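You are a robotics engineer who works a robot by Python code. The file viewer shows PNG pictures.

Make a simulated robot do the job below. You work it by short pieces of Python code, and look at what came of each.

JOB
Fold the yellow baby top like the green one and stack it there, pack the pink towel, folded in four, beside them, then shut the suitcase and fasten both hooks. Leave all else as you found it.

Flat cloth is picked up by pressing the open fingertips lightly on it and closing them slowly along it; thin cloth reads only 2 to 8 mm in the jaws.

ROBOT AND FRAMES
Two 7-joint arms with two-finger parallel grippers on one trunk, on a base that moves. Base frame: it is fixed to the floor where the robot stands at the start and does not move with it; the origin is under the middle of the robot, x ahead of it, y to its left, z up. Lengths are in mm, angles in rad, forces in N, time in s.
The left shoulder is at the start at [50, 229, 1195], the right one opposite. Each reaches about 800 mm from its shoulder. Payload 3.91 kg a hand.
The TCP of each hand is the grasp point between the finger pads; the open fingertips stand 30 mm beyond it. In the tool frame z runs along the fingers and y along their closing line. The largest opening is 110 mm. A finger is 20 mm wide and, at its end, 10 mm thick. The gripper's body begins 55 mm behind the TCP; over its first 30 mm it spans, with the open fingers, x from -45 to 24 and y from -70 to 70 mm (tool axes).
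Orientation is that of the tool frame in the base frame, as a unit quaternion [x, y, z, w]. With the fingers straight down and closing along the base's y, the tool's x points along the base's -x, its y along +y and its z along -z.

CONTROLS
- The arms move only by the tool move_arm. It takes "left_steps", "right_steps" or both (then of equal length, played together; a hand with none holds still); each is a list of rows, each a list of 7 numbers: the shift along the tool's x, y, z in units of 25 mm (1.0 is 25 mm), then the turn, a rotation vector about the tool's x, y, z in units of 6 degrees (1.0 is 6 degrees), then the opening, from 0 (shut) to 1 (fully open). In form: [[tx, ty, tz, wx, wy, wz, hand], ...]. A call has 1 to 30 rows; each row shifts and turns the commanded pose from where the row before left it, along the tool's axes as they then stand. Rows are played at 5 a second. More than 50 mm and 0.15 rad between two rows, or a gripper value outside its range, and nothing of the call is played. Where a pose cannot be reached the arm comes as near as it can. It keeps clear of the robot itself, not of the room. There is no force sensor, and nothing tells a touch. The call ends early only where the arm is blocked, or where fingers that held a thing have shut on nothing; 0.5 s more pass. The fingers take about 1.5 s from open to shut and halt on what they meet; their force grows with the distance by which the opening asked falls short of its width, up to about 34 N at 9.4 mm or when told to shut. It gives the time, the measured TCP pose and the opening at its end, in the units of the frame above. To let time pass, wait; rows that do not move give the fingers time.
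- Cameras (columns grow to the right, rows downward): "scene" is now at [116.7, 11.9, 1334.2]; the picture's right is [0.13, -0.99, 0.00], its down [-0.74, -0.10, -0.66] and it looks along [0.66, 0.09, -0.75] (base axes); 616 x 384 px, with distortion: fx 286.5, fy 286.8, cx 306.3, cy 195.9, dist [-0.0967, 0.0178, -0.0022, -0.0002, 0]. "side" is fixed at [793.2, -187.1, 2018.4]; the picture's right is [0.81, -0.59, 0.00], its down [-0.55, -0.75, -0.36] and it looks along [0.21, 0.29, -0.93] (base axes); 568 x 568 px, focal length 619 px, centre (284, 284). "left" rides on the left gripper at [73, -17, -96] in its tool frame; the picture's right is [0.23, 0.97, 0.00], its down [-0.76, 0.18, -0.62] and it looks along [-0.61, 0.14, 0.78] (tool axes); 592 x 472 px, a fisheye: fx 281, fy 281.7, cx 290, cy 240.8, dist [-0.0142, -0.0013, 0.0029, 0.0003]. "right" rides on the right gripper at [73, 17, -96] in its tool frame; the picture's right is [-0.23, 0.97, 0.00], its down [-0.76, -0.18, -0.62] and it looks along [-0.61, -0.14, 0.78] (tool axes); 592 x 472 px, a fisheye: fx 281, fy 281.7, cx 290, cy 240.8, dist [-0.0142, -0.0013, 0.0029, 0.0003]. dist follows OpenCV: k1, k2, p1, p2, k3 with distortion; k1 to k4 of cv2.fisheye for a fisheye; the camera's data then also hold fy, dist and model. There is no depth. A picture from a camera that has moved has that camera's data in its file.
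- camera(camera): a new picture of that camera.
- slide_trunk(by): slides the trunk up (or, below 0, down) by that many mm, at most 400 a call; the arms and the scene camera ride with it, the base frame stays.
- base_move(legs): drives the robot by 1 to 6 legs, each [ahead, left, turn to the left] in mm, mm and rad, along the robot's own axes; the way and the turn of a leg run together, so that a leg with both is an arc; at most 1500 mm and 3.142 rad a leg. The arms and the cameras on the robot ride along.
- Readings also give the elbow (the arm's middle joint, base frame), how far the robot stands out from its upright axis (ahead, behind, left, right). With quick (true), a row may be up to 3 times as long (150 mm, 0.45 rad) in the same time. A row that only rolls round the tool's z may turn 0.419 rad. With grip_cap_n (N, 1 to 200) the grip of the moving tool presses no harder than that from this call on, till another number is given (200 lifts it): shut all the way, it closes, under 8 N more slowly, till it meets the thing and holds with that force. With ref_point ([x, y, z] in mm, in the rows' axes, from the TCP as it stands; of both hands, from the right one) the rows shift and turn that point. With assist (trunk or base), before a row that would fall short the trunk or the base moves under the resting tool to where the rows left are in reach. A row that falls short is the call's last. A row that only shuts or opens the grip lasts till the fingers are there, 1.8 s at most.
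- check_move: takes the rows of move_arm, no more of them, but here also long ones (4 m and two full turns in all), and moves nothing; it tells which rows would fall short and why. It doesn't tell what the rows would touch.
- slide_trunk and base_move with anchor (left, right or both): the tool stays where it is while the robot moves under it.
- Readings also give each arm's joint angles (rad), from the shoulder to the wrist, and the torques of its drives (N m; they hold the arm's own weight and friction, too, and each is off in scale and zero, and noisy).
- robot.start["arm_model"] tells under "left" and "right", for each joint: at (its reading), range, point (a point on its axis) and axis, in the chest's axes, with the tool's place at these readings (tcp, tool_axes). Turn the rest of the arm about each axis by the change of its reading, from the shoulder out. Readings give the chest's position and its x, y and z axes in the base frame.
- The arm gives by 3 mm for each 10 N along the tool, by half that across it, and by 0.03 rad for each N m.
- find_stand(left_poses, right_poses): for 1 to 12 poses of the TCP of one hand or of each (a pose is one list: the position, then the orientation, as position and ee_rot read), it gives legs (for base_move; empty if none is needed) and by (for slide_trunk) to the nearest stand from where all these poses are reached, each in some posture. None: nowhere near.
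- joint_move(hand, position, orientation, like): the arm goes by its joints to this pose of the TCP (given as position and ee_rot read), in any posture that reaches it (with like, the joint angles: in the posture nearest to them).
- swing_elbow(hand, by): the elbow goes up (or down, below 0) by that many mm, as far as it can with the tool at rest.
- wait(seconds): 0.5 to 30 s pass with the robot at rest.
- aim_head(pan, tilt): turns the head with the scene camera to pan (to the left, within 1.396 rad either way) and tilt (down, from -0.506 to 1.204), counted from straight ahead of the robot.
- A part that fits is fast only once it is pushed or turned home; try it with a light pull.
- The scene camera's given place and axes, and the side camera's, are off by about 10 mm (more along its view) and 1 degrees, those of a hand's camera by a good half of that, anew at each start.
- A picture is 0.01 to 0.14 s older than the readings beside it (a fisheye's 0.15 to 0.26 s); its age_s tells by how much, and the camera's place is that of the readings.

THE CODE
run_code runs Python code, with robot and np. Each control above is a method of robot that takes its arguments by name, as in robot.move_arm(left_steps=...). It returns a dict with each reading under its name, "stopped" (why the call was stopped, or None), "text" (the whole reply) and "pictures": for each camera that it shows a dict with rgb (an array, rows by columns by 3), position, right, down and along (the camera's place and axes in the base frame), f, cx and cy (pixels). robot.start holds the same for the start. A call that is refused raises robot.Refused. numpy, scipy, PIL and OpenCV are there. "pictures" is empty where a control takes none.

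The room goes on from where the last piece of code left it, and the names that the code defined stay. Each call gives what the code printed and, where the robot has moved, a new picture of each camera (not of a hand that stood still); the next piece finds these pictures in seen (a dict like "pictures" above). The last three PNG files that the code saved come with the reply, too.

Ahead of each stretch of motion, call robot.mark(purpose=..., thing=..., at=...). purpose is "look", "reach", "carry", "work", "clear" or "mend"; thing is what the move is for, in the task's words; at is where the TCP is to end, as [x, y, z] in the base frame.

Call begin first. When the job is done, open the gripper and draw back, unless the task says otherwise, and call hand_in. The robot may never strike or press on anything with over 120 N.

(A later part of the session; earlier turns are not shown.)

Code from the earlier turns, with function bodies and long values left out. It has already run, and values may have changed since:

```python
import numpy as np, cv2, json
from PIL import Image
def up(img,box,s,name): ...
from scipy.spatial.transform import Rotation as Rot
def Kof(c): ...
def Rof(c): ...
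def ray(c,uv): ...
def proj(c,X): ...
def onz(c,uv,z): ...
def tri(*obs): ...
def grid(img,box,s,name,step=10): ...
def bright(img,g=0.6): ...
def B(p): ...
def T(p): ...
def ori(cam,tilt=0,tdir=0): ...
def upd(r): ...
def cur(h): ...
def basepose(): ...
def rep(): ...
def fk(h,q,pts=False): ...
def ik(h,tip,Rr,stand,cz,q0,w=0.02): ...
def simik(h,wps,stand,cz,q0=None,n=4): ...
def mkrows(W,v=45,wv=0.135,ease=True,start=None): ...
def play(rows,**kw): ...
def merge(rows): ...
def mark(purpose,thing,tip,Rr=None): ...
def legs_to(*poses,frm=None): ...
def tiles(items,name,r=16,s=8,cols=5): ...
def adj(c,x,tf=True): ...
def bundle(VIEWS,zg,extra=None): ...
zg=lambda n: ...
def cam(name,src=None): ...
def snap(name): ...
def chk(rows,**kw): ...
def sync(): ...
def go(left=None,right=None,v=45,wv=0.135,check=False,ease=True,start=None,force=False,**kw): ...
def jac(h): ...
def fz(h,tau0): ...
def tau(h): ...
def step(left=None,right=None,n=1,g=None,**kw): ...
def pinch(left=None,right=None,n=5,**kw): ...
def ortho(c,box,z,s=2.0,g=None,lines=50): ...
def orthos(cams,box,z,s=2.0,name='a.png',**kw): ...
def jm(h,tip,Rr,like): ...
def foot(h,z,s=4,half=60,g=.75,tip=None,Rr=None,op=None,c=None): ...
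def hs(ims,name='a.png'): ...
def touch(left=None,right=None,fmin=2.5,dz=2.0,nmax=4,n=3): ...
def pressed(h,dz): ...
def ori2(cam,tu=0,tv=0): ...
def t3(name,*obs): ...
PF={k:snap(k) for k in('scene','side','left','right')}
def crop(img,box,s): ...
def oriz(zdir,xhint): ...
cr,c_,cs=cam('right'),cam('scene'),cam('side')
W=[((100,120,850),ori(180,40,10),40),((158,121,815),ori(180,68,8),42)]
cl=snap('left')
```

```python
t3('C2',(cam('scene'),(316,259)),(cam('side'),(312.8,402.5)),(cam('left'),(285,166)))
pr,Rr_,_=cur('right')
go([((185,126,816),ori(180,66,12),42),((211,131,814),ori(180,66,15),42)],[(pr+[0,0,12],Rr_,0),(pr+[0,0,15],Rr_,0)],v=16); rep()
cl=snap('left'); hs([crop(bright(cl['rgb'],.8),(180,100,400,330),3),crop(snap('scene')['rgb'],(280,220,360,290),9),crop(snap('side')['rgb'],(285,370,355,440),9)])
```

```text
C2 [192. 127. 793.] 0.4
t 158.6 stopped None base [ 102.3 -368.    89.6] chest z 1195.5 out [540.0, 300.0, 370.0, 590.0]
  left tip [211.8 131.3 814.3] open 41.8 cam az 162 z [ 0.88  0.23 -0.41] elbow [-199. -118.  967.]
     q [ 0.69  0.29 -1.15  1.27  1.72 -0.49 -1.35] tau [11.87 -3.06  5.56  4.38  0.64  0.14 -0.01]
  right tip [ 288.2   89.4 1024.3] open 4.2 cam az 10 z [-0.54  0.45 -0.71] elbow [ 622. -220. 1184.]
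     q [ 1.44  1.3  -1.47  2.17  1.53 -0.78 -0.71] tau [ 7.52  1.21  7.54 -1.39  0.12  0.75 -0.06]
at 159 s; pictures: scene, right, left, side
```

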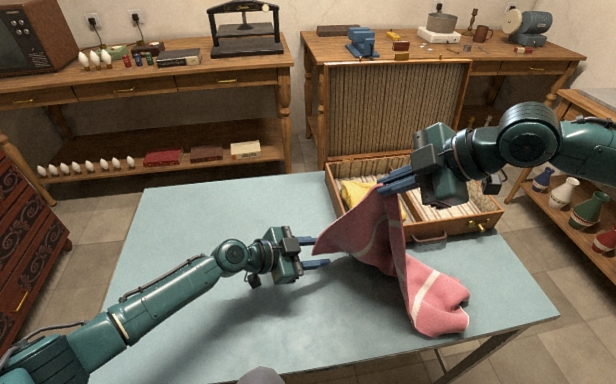

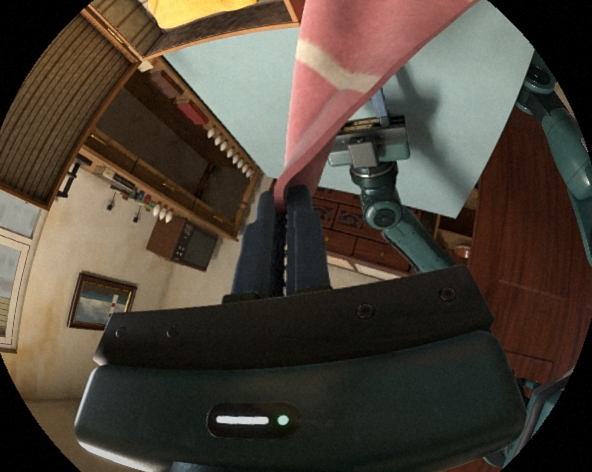

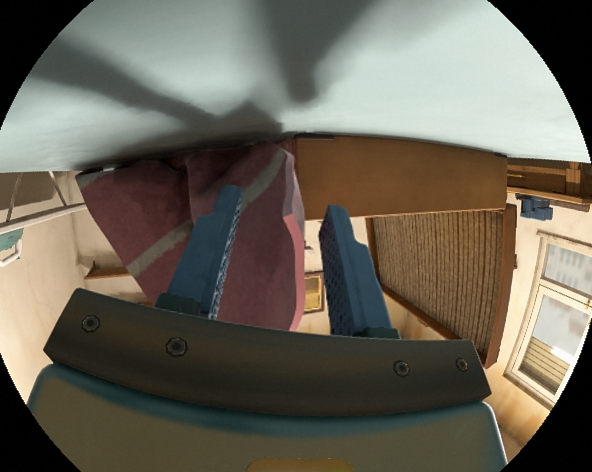

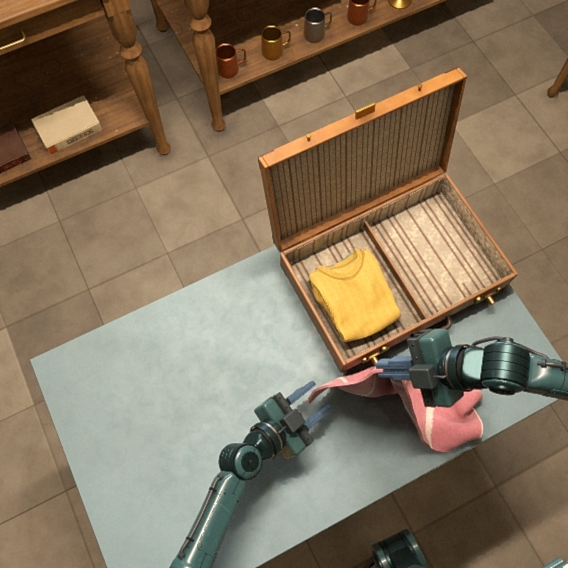

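```python
X=t3('C2',(cam('scene'),(312,254)),(cam('side'),(309,402)),(cam('left'),(286,215)))
p,Rr,g=cur('left'); print('in tool',Rr.inv().apply(X-p))
X2=t3('edge',(cam('left'),(295,245)),(cam('side'),(313,394))); print(Rr.inv().apply(X2-p))
Image.open('a.png').save('b.png')
```

```text
C2 [183. 128. 812.] 2.3
in tool [ 14.26   0.62 -24.85]
edge [196. 135. 828.] 2.5
[ -4.28   9.05 -18.84]
at 159 s; pictures: none, as the robot has not moved
```

```python
pinch(Rr.apply([0,3,-3]),None,n=3); rep()
```

```text
t 159.7 stopped None base [ 102.3 -368.    89.6] chest z 1195.5 out [540.0, 300.0, 370.0, 590.0]
  left tip [208.8 132.9 816. ] open 3.0 cam az 161 z [ 0.88  0.23 -0.4 ] elbow [-201. -120.  967.]
     q [ 0.69  0.29 -1.15  1.27  1.72 -0.5  -1.37] tau [11.53 -2.77  5.57  4.46  0.57  0.21  0.05]
  right tip [ 288.4   89.5 1024.3] open 4.2 cam az 10 z [-0.54  0.45 -0.71] elbow [ 622. -220. 1184.]
     q [ 1.43  1.3  -1.47  2.17  1.53 -0.78 -0.71] tau [ 7.21  0.59  7.36 -1.22  0.09  0.81  0.01]
at 160 s; pictures: scene, left, side
```

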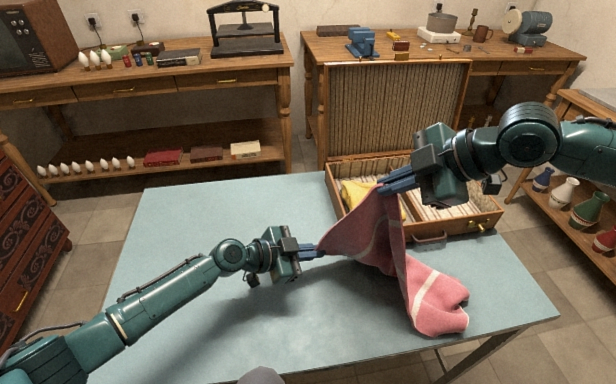

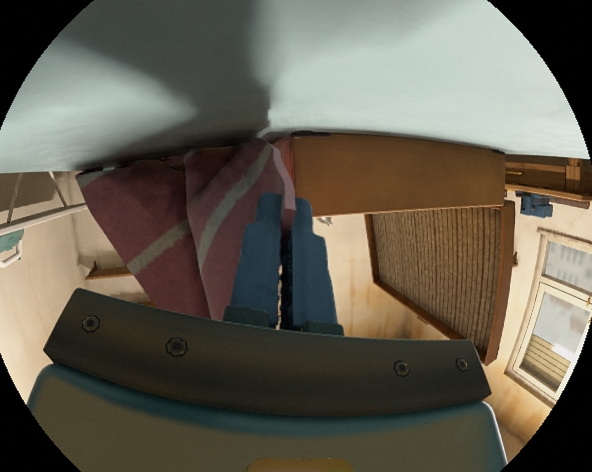

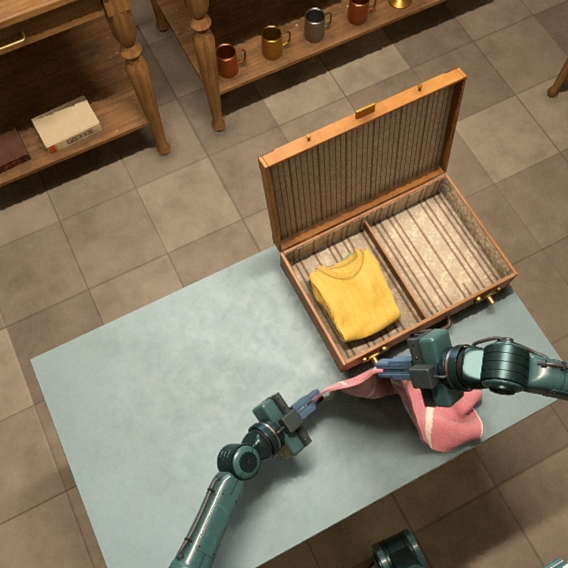

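```python
def ori3(cam,inpl,pitch):
    """in-plane lean toward +u by inpl, then pitched so the fingers lean toward +v"""
    return Rot.from_euler('x',pitch,degrees=True)*ori(cam,inpl,0)
WL=[((140,100,880),ori3(180,55,22),0),((30,90,1020),ori3(180,35,30),0),((-60,115,1150),ori3(180,20,42),0),((-95,140,1225),ori3(180,15,50),0)]
WR=[((265,80,1062),ori3(0,-45,30),0),((222,85,1135),ori3(0,-50,32),0),((162,115,1188),ori3(0,-52,36),0),((131,140,1228),ori3(0,-52,40),0)]
print([np.linalg.norm(np.array(a[0])-b[0]).round() for a,b in zip(WL,WR)])
simik('left',WL,basepose(),1195); simik('right',WR,basepose(),1195)
mark('work','pink towel: spread it by two corners',(131,140,1228),WR[-1][1])
if go(WL,WR,v=35,check=True): go(WL,WR,v=35)
rep()
```

```text
[np.float64(222.0), np.float64(224.0), np.float64(225.0), np.float64(226.0)]
l [140 100 880] err 0 0 q [ 0.77  0.59 -1.16  1.72  1.39 -0.64 -1.01] elb [-283. -124. 1009.] wr [-40.  53. 997.] ext 428
l [  30   90 1020] err 0 0 q [ 1.03  0.89 -1.02  2.18  1.18 -1.09 -0.55] elb [-355. -131. 1097.] wr [ -96.   -0. 1176.] ext 318
l [ -60  115 1150] err 0 0 q [ 1.34  1.   -0.89  2.2   1.27 -1.4  -0.57] elb [-377. -136. 1166.] wr [-135.  -23. 1304.] ext 313
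l [ -95  140 1225] err 0 0 q [ 1.48  0.99 -0.85  2.1   1.25 -1.48 -0.67] elb [-376. -131. 1192.] wr [-152.  -23. 1362.] ext 339
r [ 265   80 1062] err 0 0 q [ 1.4   1.29 -1.37  2.12  1.88 -0.76 -1.11] elb [ 625. -218. 1181.] wr [ 421.    2. 1197.] ext 334
r [ 222   85 1135] err 0 0 q [ 1.52  1.18 -1.3   2.09  1.94 -0.81 -1.01] elb [ 611. -184. 1193.] wr [ 391.   10. 1255.] ext 340
r [ 162  115 1188] err 0 0 q [ 1.63  0.95 -1.3   1.98  1.85 -0.81 -0.87] elb [ 574. -126. 1212.] wr [ 335.   35. 1298.] ext 369
r [ 131  140 1228] err 0 0 q [ 1.71  0.81 -1.3   1.86  1.8  -0.82 -0.85] elb [ 545.  -97. 1231.] wr [ 304.   53. 1332.] ext 398
rows 16 every row is in reach
t 163.8 stopped None base [ 102.3 -368.    89.6] chest z 1193.6 out [530.0, 300.0, 550.0, 510.0]
  left tip [ -93.6  141.  1226.1] open 2.8 cam az 168 z [ 0.26  0.74 -0.63] elbow [-382. -137. 1211.]
     q [ 1.61  1.01 -0.99  2.08  1.29 -1.42 -0.64] tau [ 9.52 -1.72  6.61 -1.43 -0.61  0.51  0.05]
  right tip [ 130.4  139.  1227.9] open 4.2 cam az 40 z [-0.79  0.39 -0.47] elbow [ 544. -100. 1234.]
     q [ 1.73  0.83 -1.32  1.86  1.83 -0.81 -0.86] tau [10.57 -0.33  7.55 -2.78  0.08  1.04 -0.03]
at 164 s; pictures: scene, right, left, side
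```

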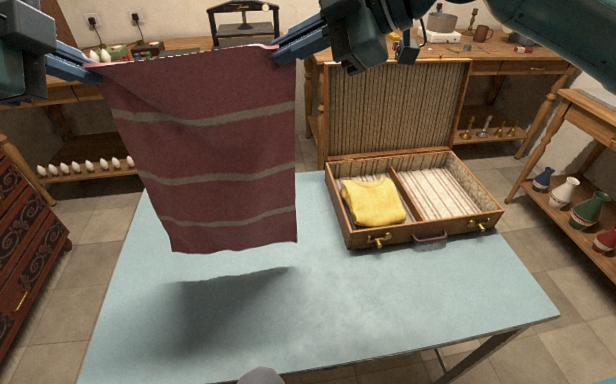

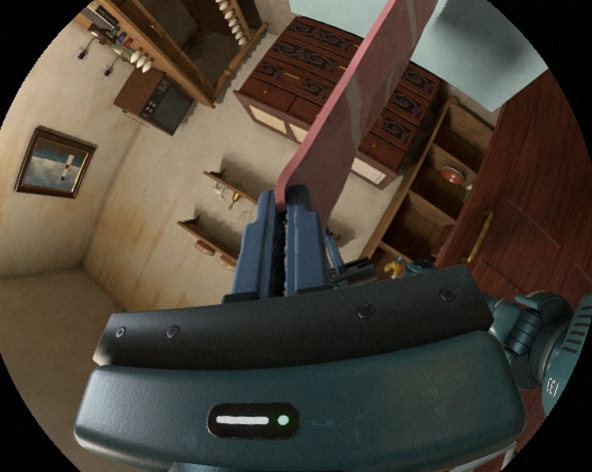

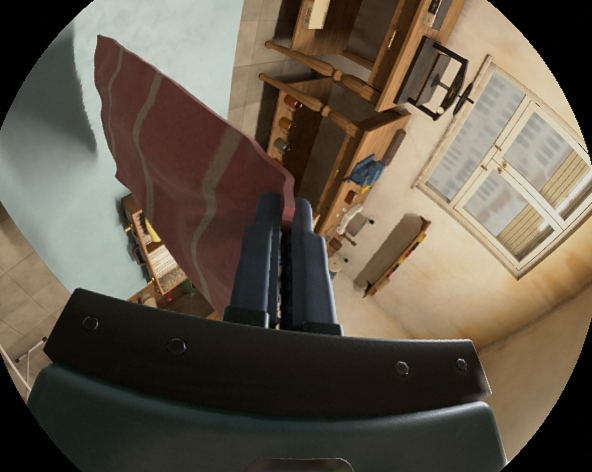

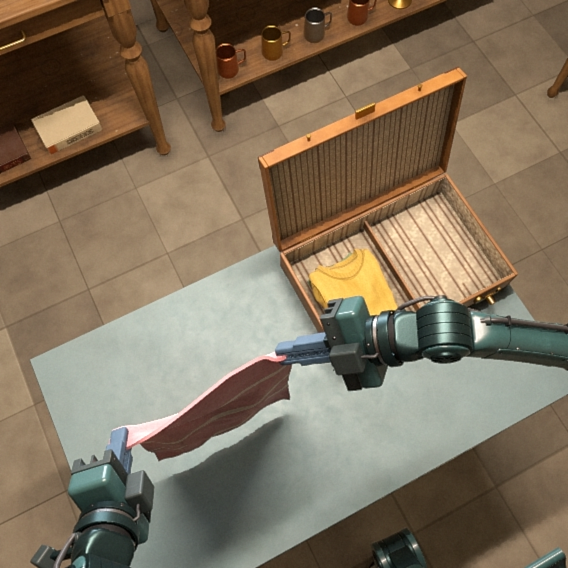

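```python
c_,cs,cl=cam('scene'),cam('side'),cam('left')
BL=t3('BL',(c_,(171.5,251.5)),(cs,(158.5,461)),(cl,(97,35)))
BR=t3('BR',(c_,(297.5,242)),(cs,(289.5,399.5)),(cl,(115,177)))
print('W',np.linalg.norm(BL-BR))
hs([crop(bright(c_['rgb'],.7),(40,20,330,270),3),crop(bright(cs['rgb'],.8),(100,320,330,480),3)])
```

```text
BL [-117.  153.  848.] 0.9
BR [151. 143. 843.] 1.8
W 268.41280839611187
at 164 s; pictures: a.png
```

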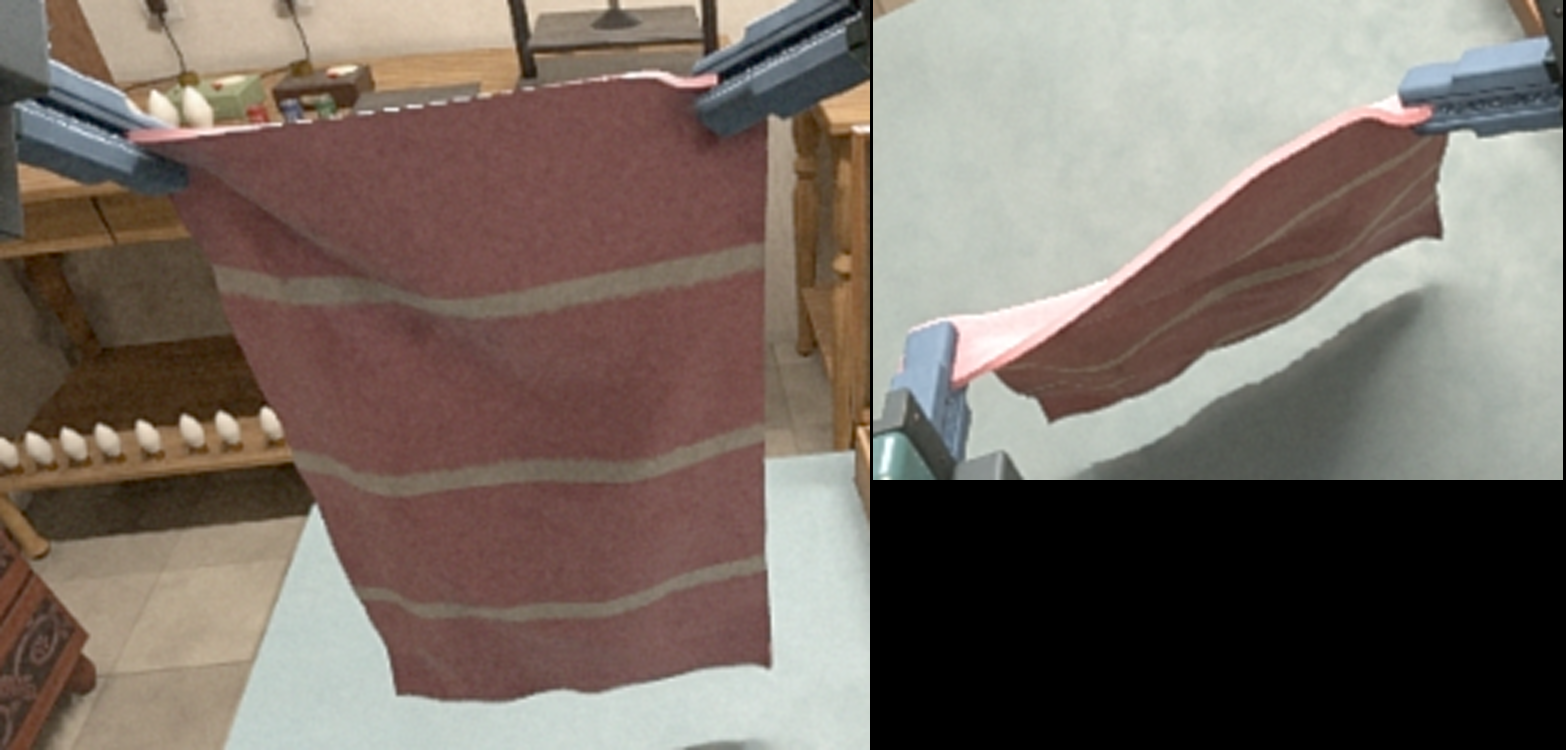

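```python
path=[(95,1175,42,34),(85,1152,40,32),(125,1130,40,32),(185,1080,38,30),(250,1018,36,28),(310,960,35,28)]
WL=[((-95,v+1,z),ori3(180,15,pl),0) for v,z,pl,pr in path]
WR=[((131,v,z+1),ori3(0,-50,pr),0) for v,z,pl,pr in path]
simik('left',WL[:2],basepose(),1195)
mark('work','pink towel: lay the lower half flat',WR[-1][0],WR[-1][1])
if go(WL,WR,v=28,check=True): go(WL,WR,v=28)
rep()
cs_={k:snap(k) for k in('scene','side')}
orthos(list(cs_.values()),(-170,20,200,380),767,2)
```

```text
l [ -95   96 1175] err 0 0 q [ 1.54  1.11 -1.    2.23  1.38 -1.44 -0.56] elb [-396. -163. 1202.] wr [-152.  -46. 1333.] ext 304
l [ -95   86 1152] err 0 0 q [ 1.5   1.14 -1.02  2.27  1.37 -1.41 -0.54] elb [-401. -171. 1196.] wr [-152.  -51. 1315.] ext 293
rows 15 every row is in reach
t 169.0 stopped None base [ 102.3 -368.    89.6] chest z 1194.6 out [710.0, 300.0, 470.0, 380.0]
  left tip [-95.4 311.8 959.1] open 2.8 cam az 171 z [ 0.26  0.56 -0.79] elbow [-302.  -70. 1119.]
     q [ 1.24  0.65 -1.22  1.29  1.17 -0.99 -1.03] tau [15.49 -0.02  7.15  1.52 -0.06  0.26  0.11]
  right tip [131.9 309.8 960.4] open 4.2 cam az 29 z [-0.76  0.3  -0.57] elbow [ 415.  -34. 1109.]
     q [ 1.26  0.34 -1.27  0.84  2.03 -0.87 -1.67] tau [16.67  0.91  6.04  0.53  0.53  0.48  0.06]
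at 169 s; pictures: scene, right, left, side, a.png
```

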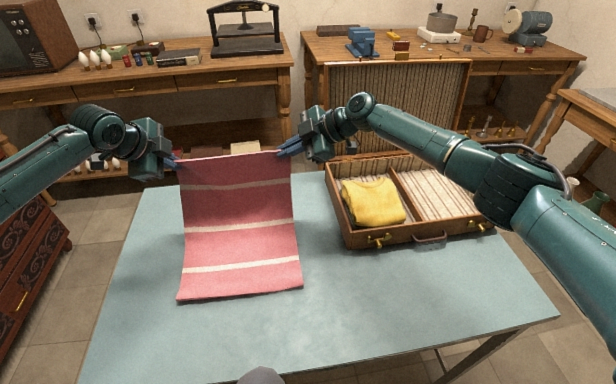

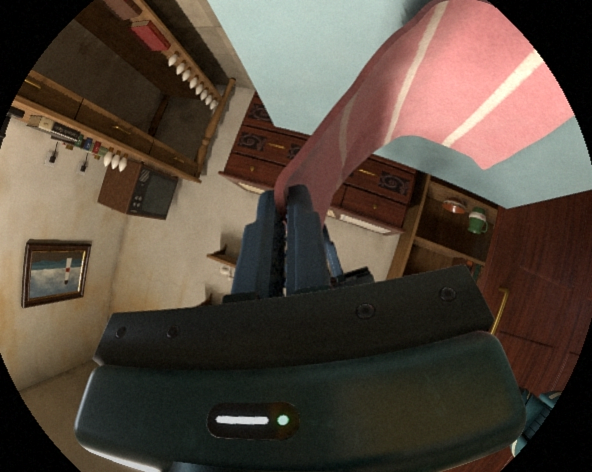

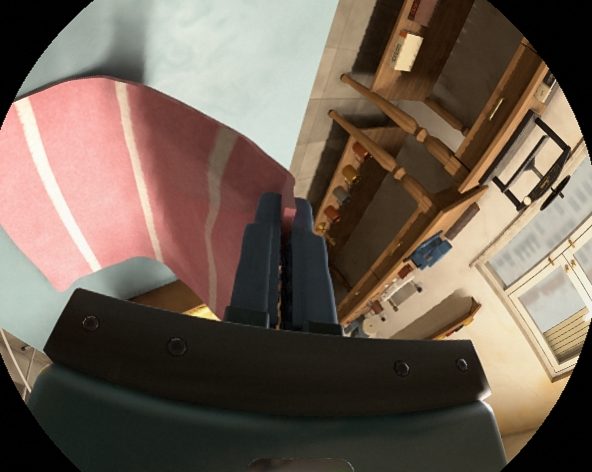

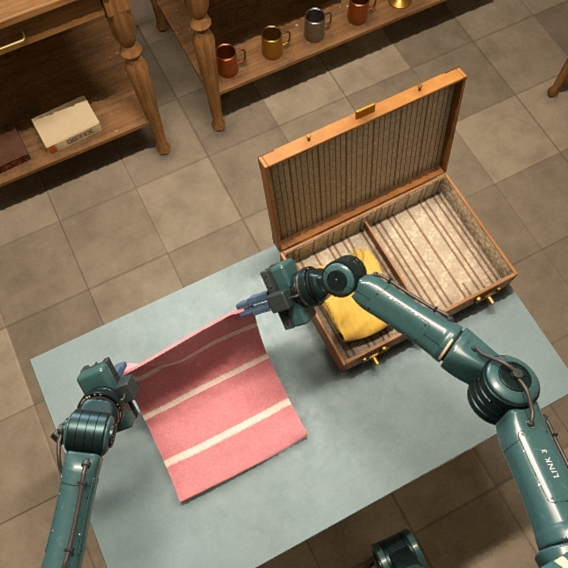

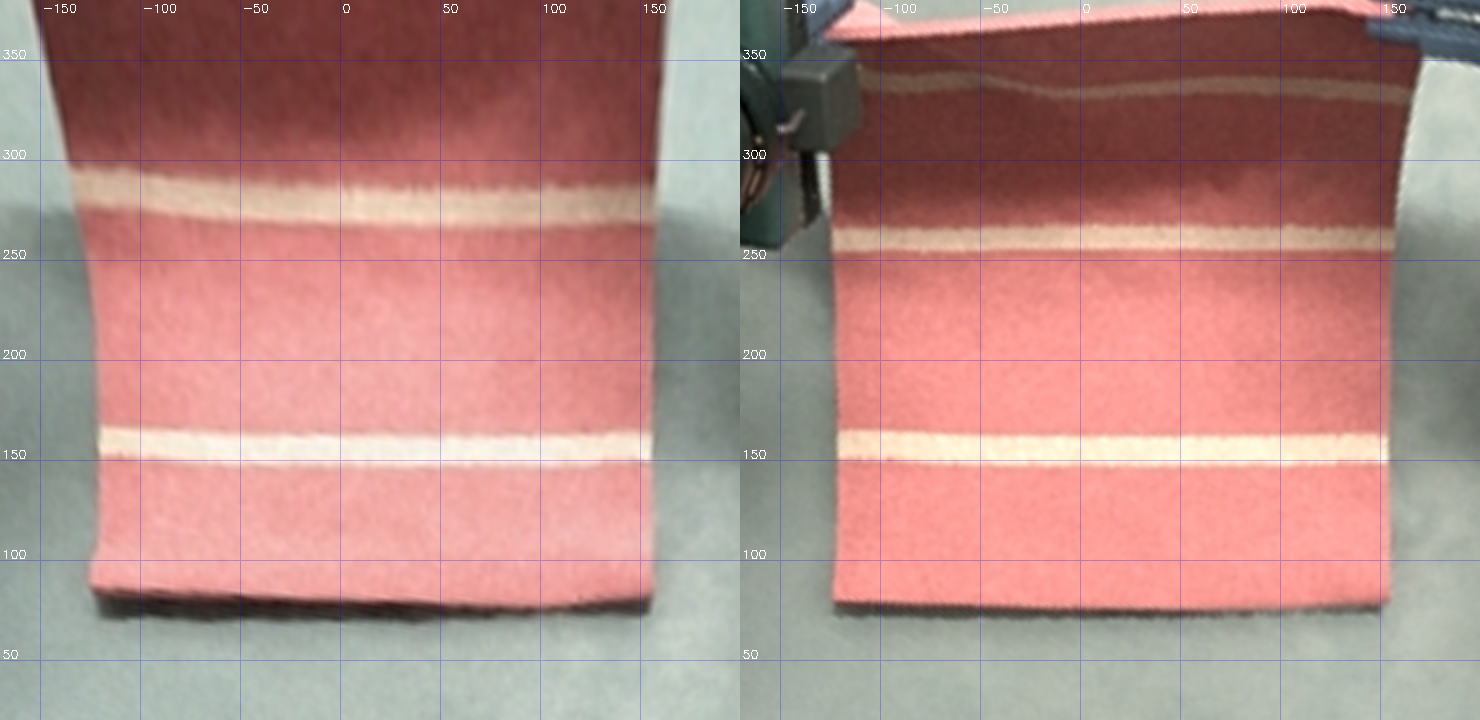

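```python
def onv(c,uv,v):
    d=ray(c,uv); return c['position']+d*(v-c['position'][1])/d[1]
print('hanging, right side',[onv(c_,uv,143).round(0) for uv in[(297,242),(295.5,208),(295,165),(295,105.5)]])
print('hanging, left side',[onv(c_,uv,150).round(0) for uv in[(171.5,251.5),(160,218),(138,173.5),(112,113)]])
c2,cs2=cam('scene'),cam('side')
t3('near L',(c2,(176.5,299.5)),(cs2,(181,501.5)))
t3('near R',(c2,(303,286.5)),(cs2,(307.5,436)))
hs([crop(c2['rgb'],(165,250,315,315),7)],'a.png'); hs([crop(seen['right']['rgb'],(420,0,592,190),4),crop(seen['left']['rgb'],(0,170,150,310),5)],'b.png')
```

```text
hanging, right side [array([153., 143., 843.]), array([153., 143., 949.]), array([ 155.,  143., 1051.]), array([ 159.,  143., 1157.])]
hanging, left side [array([-114.,  150.,  853.]), array([-101.,  150.,  955.]), array([-100.,  150., 1062.]), array([ -95.,  150., 1168.])]
near L [-118.   79.  778.] 0.5
near R [154.  76. 769.] 0.3
at 169 s; pictures: a.png, b.png
```

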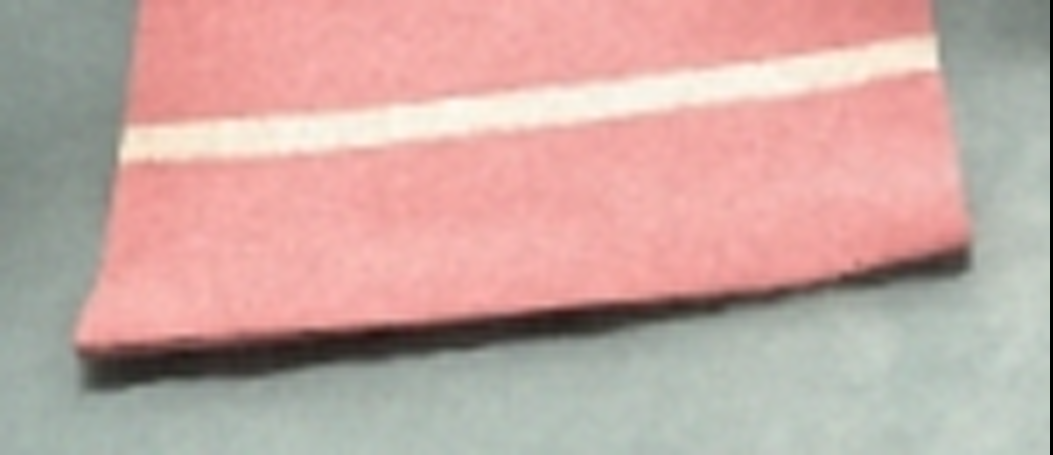

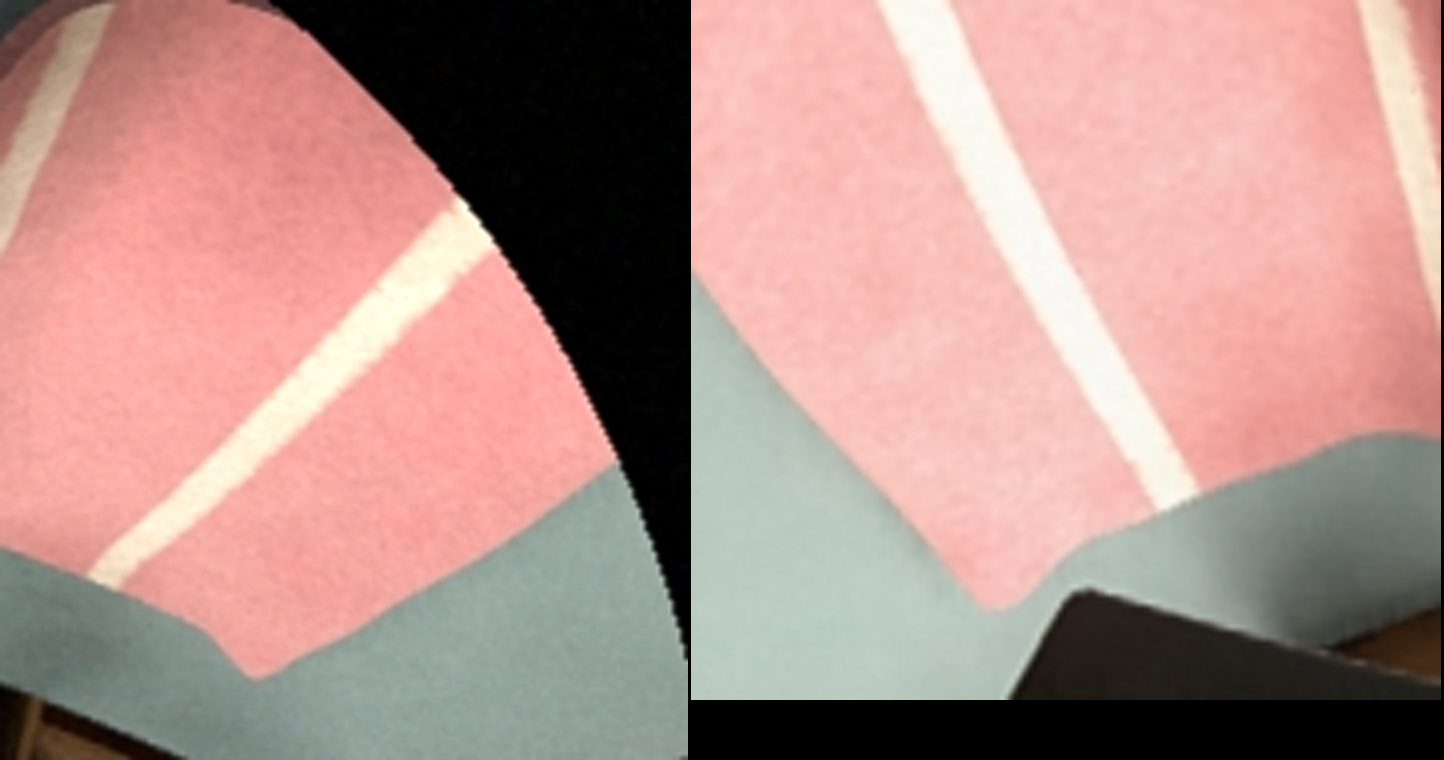

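```python
path=[(345,968,40,40,-45),(378,985,45,50,-38)]
WL=[((-95,v+1,z),ori3(180,15,pl),0) for v,z,pl,pr,ip in path]
WR=[((131,v,z+1),ori3(0,ip,pr),0) for v,z,pl,pr,ip in path]
mark('mend','pink towel: roll out the tucked edge',WR[-1][0],WR[-1][1])
if go(WL,WR,v=18,check=True): go(WL,WR,v=18)
rep()
cs_={k:snap(k) for k in('scene','side')}
orthos(list(cs_.values()),(-170,20,200,380),767,2)
```

```text
rows 5 every row is in reach
t 170.7 stopped None base [ 102.3 -368.    89.6] chest z 1194.1 out [760.0, 300.0, 440.0, 360.0]
  left tip [-94.7 378.3 985.9] open 2.8 cam az 169 z [ 0.26  0.68 -0.68] elbow [-267.  -48. 1122.]
     q [ 1.28  0.52 -1.19  1.04  1.14 -0.83 -1.19] tau [16.67  0.28  6.5   1.84 -0.15  0.57  0.04]
  right tip [130.9 379.  987.3] open 4.2 cam az 31 z [-0.62  0.6  -0.5 ] elbow [ 396.  -24. 1125.]
     q [ 1.33  0.28 -1.38  0.8   1.83 -0.53 -1.7 ] tau [16.18 -0.35  6.23 -0.36  0.33  0.7  -0.07]
at 171 s; pictures: scene, right, left, side, a.png
```

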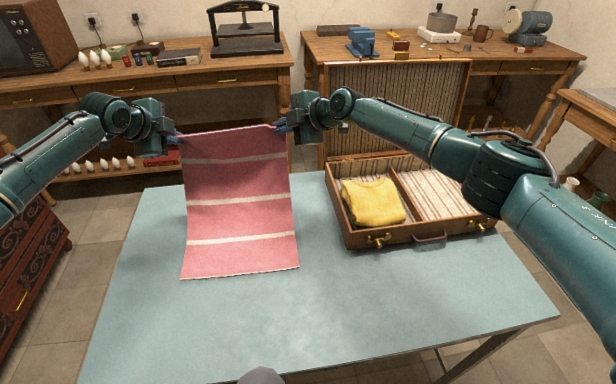

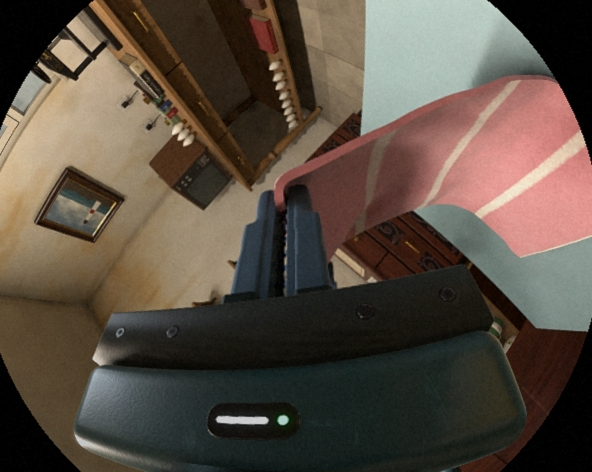

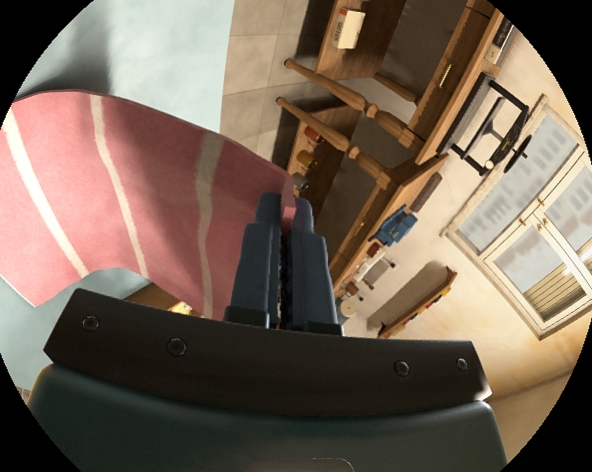

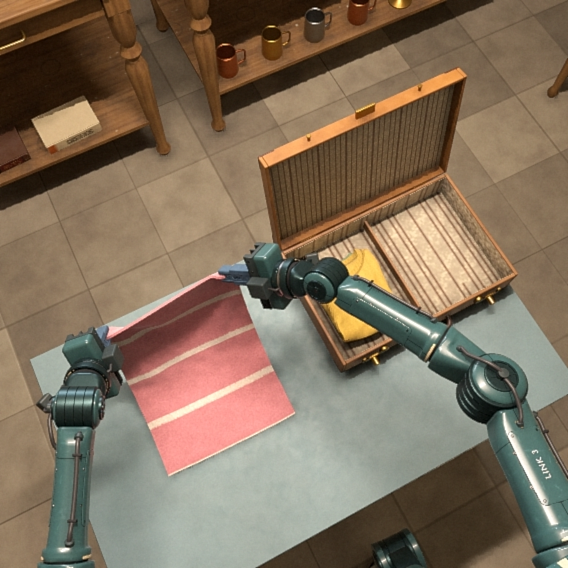

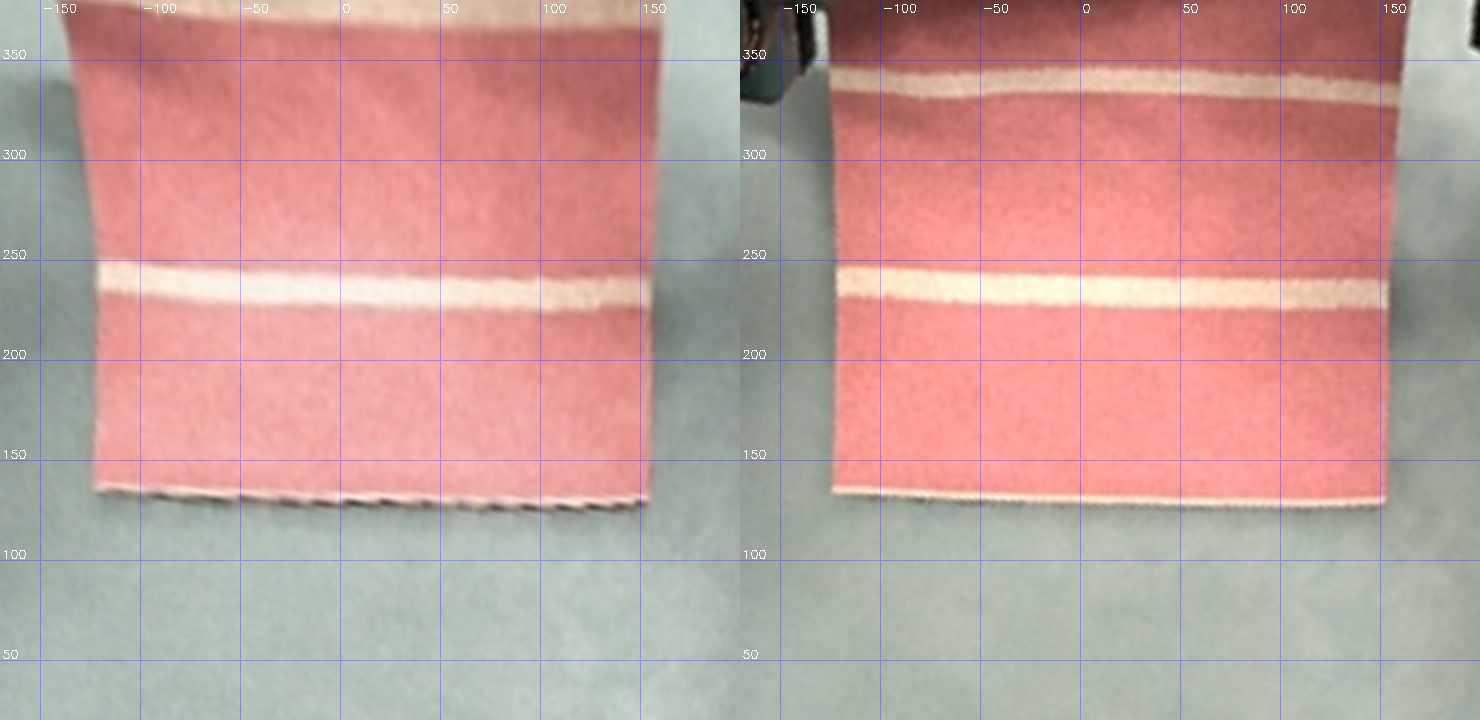

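```python
c2,cs2=cam('scene'),cam('side')
t3('near L',(c2,(180,277)),(cs2,(169,475)))
t3('near R',(c2,(300.3,266)),(cs2,(294.5,413.5)))
hs([crop(c2['rgb'],(170,225,315,290),8)],'a.png'); hs([crop(seen['right']['rgb'],(440,170,592,290),5),crop(seen['left']['rgb'],(0,220,130,320),5)],'b.png')
hs([crop(cs2['rgb'],(135,360,305,485),7)],'c.png')
```

```text
near L [-119.  134.  777.] 0.6
near R [153. 127. 772.] 1.2
at 171 s; pictures: a.png, b.png, c.png
```

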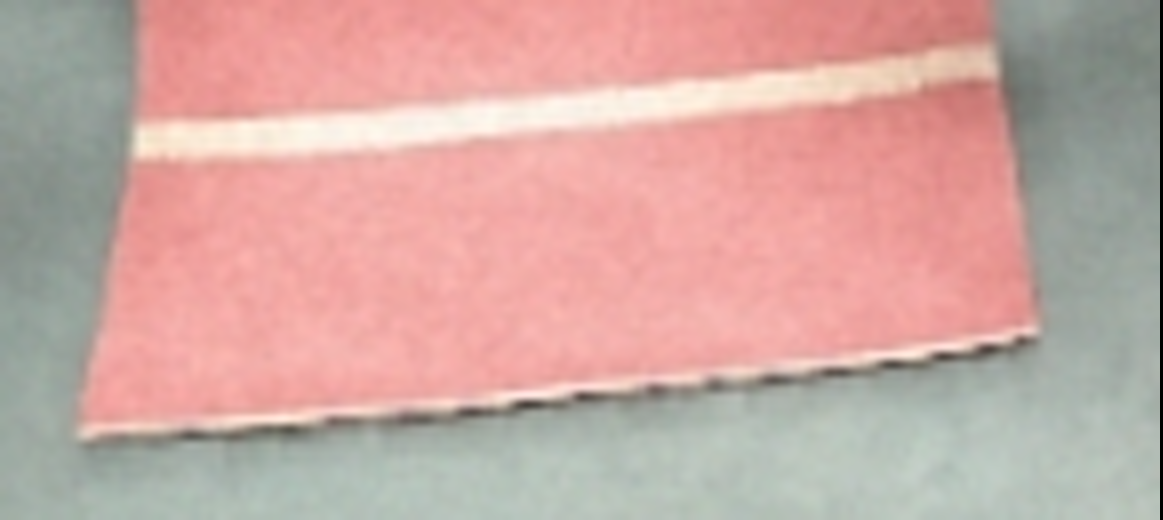

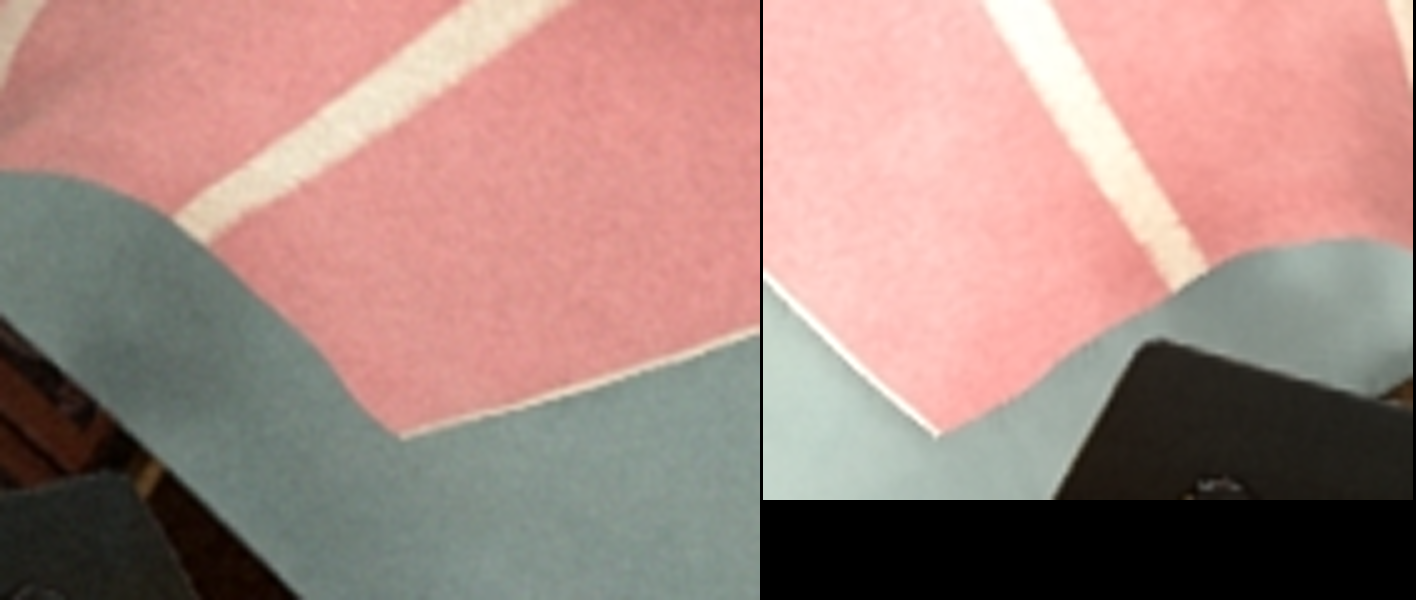

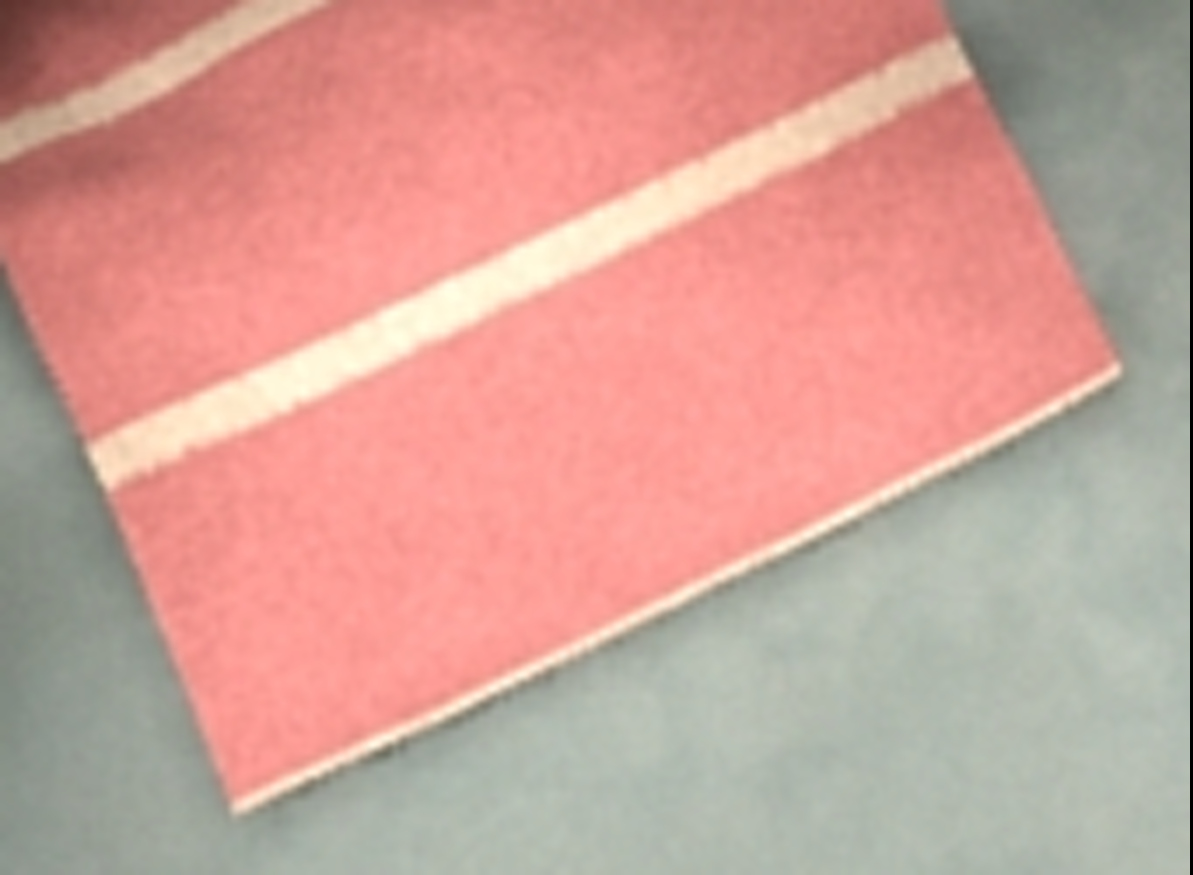

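```python
t3('stripe L',(c2,(186.2,242.2)),(cs2,(149.3,426.3)))
t3('stripe R',(c2,(294.3,232.3)),(cs2,(272,367.7)))
hs([crop(bright(cl['rgb'],.6),(75,20,175,200),5),crop(bright(cs['rgb'],.7),(135,385,300,475),6)],'a.png')
hs([crop(bright(c_['rgb'],.6),(155,195,310,265),9)],'b.png')
hs([crop(bright(PF['right']['rgb'],.7),(320,55,440,130),8)],'c.png')
```

```text
stripe L [-119.  237.  773.] 0.1
stripe R [154. 232. 768.] 0.5
at 171 s; pictures: a.png, b.png, c.png
```

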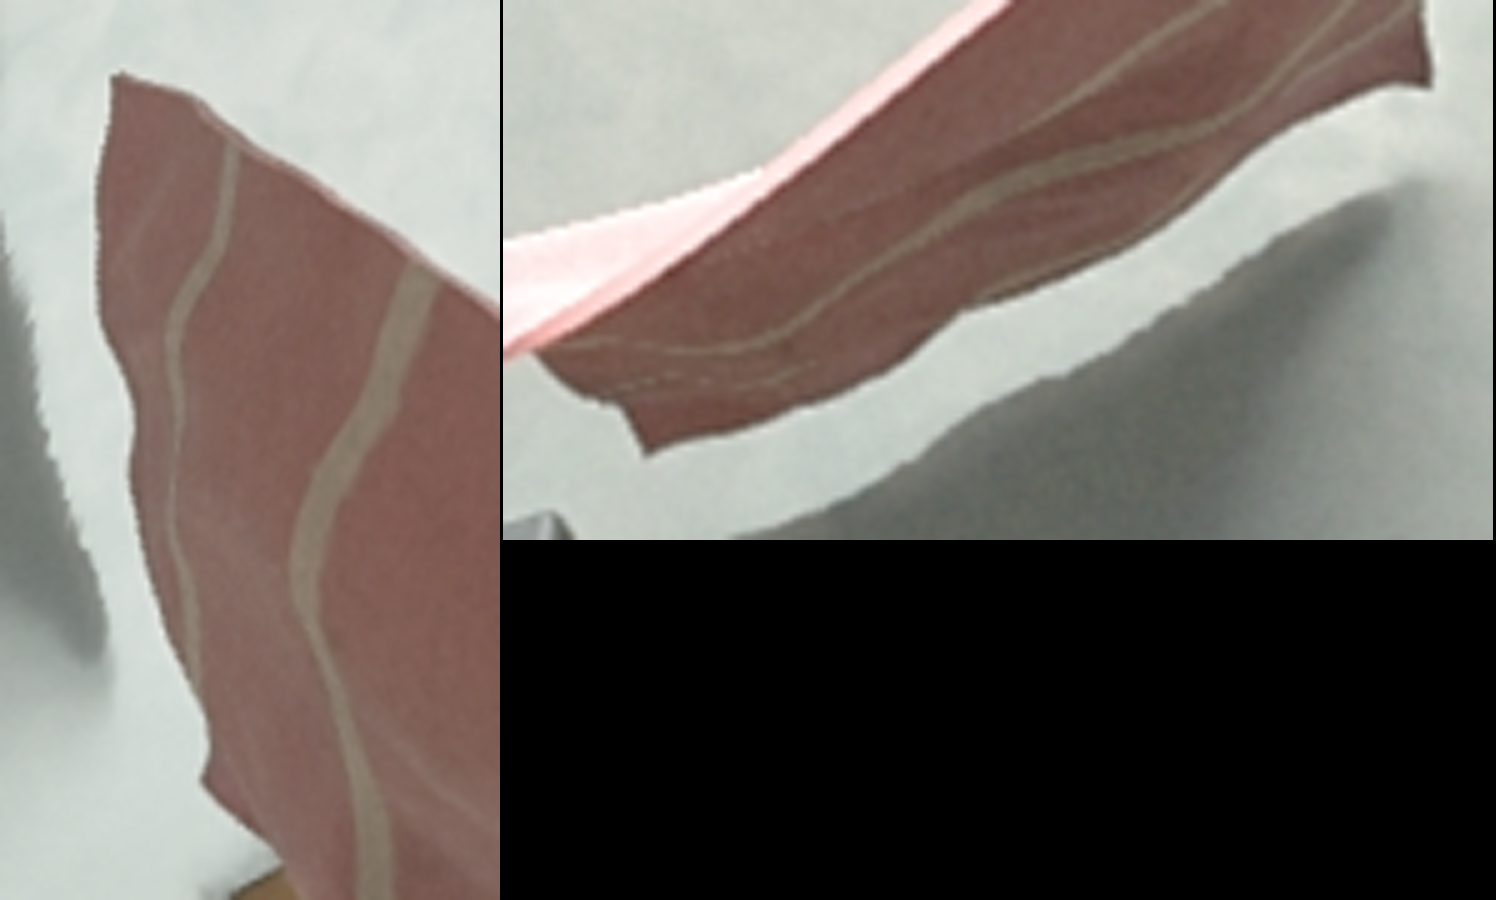

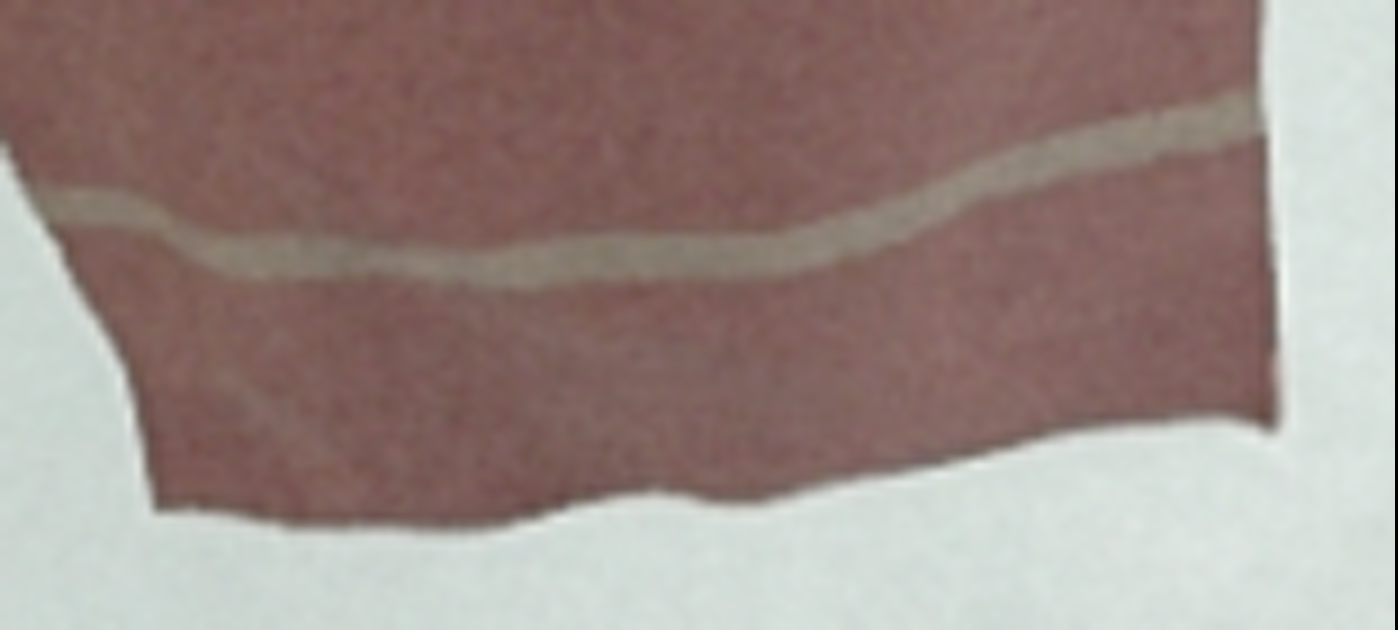

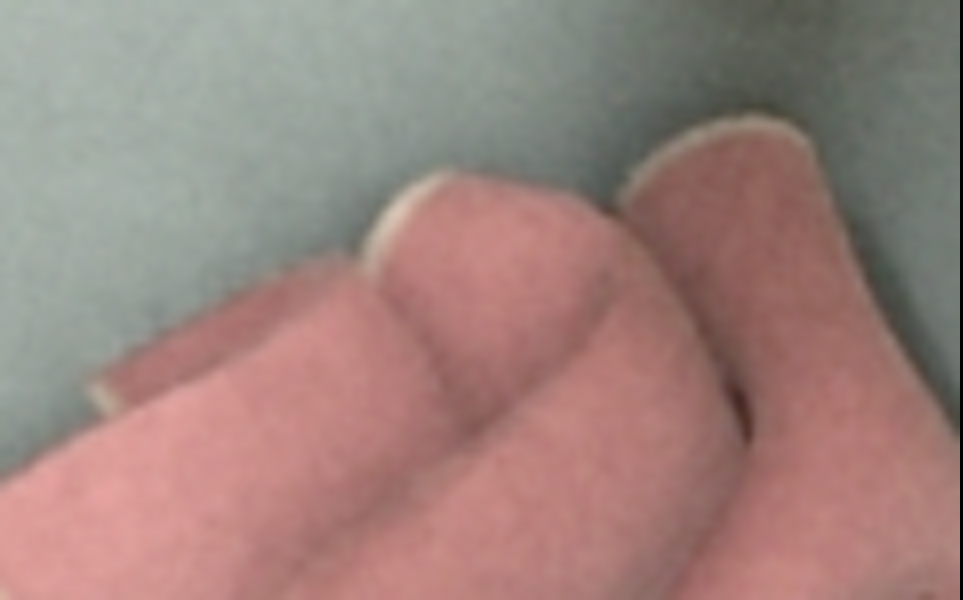

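```python
path=[(345,958,45,48,-38),(290,948,46,47,-38),(228,912,47,47,-37),(182,852,49,47,-36),(160,808,50,48,-35)]
WL=[((-96-i*.8,v,z),ori3(180,15,pl),0) for i,(v,z,pl,pr,ip) in enumerate(path)]
WR=[((131+i*.4,v-4*i,z),ori3(0,ip,pr),0) for i,(v,z,pl,pr,ip) in enumerate(path)]
mark('work','pink towel: first fold',WR[-1][0],WR[-1][1])
if go(WL,WR,v=26,check=True): go(WL,WR,v=26)
rep()
cs_={k:snap(k) for k in('scene','side','left','right')}
orthos([cs_['scene'],cs_['side']],(-170,80,200,380),775,2)
```

```text
rows 13 every row is in reach
t 174.6 stopped None base [ 102.3 -368.    89.6] chest z 1194.9 out [530.0, 300.0, 540.0, 470.0]
  left tip [-98.5 160.4 807. ] open 2.8 cam az 168 z [ 0.26  0.74 -0.62] elbow [-367. -197. 1034.]
     q [ 0.6   0.93 -1.19  1.83  0.16 -0.63 -0.33] tau [ 9.23  3.62  6.24  3.15 -0.28  0.06 -0.04]
  right tip [131.9 143.3 807.6] open 4.2 cam az 27 z [-0.57  0.61 -0.55] elbow [ 504. -143. 1010.]
     q [ 0.75  0.66 -1.38  1.72  0.26 -0.46 -0.33] tau [ 9.94  1.73  6.26  1.95 -0.1   0.4  -0.07]
at 175 s; pictures: scene, right, left, side, a.png
```

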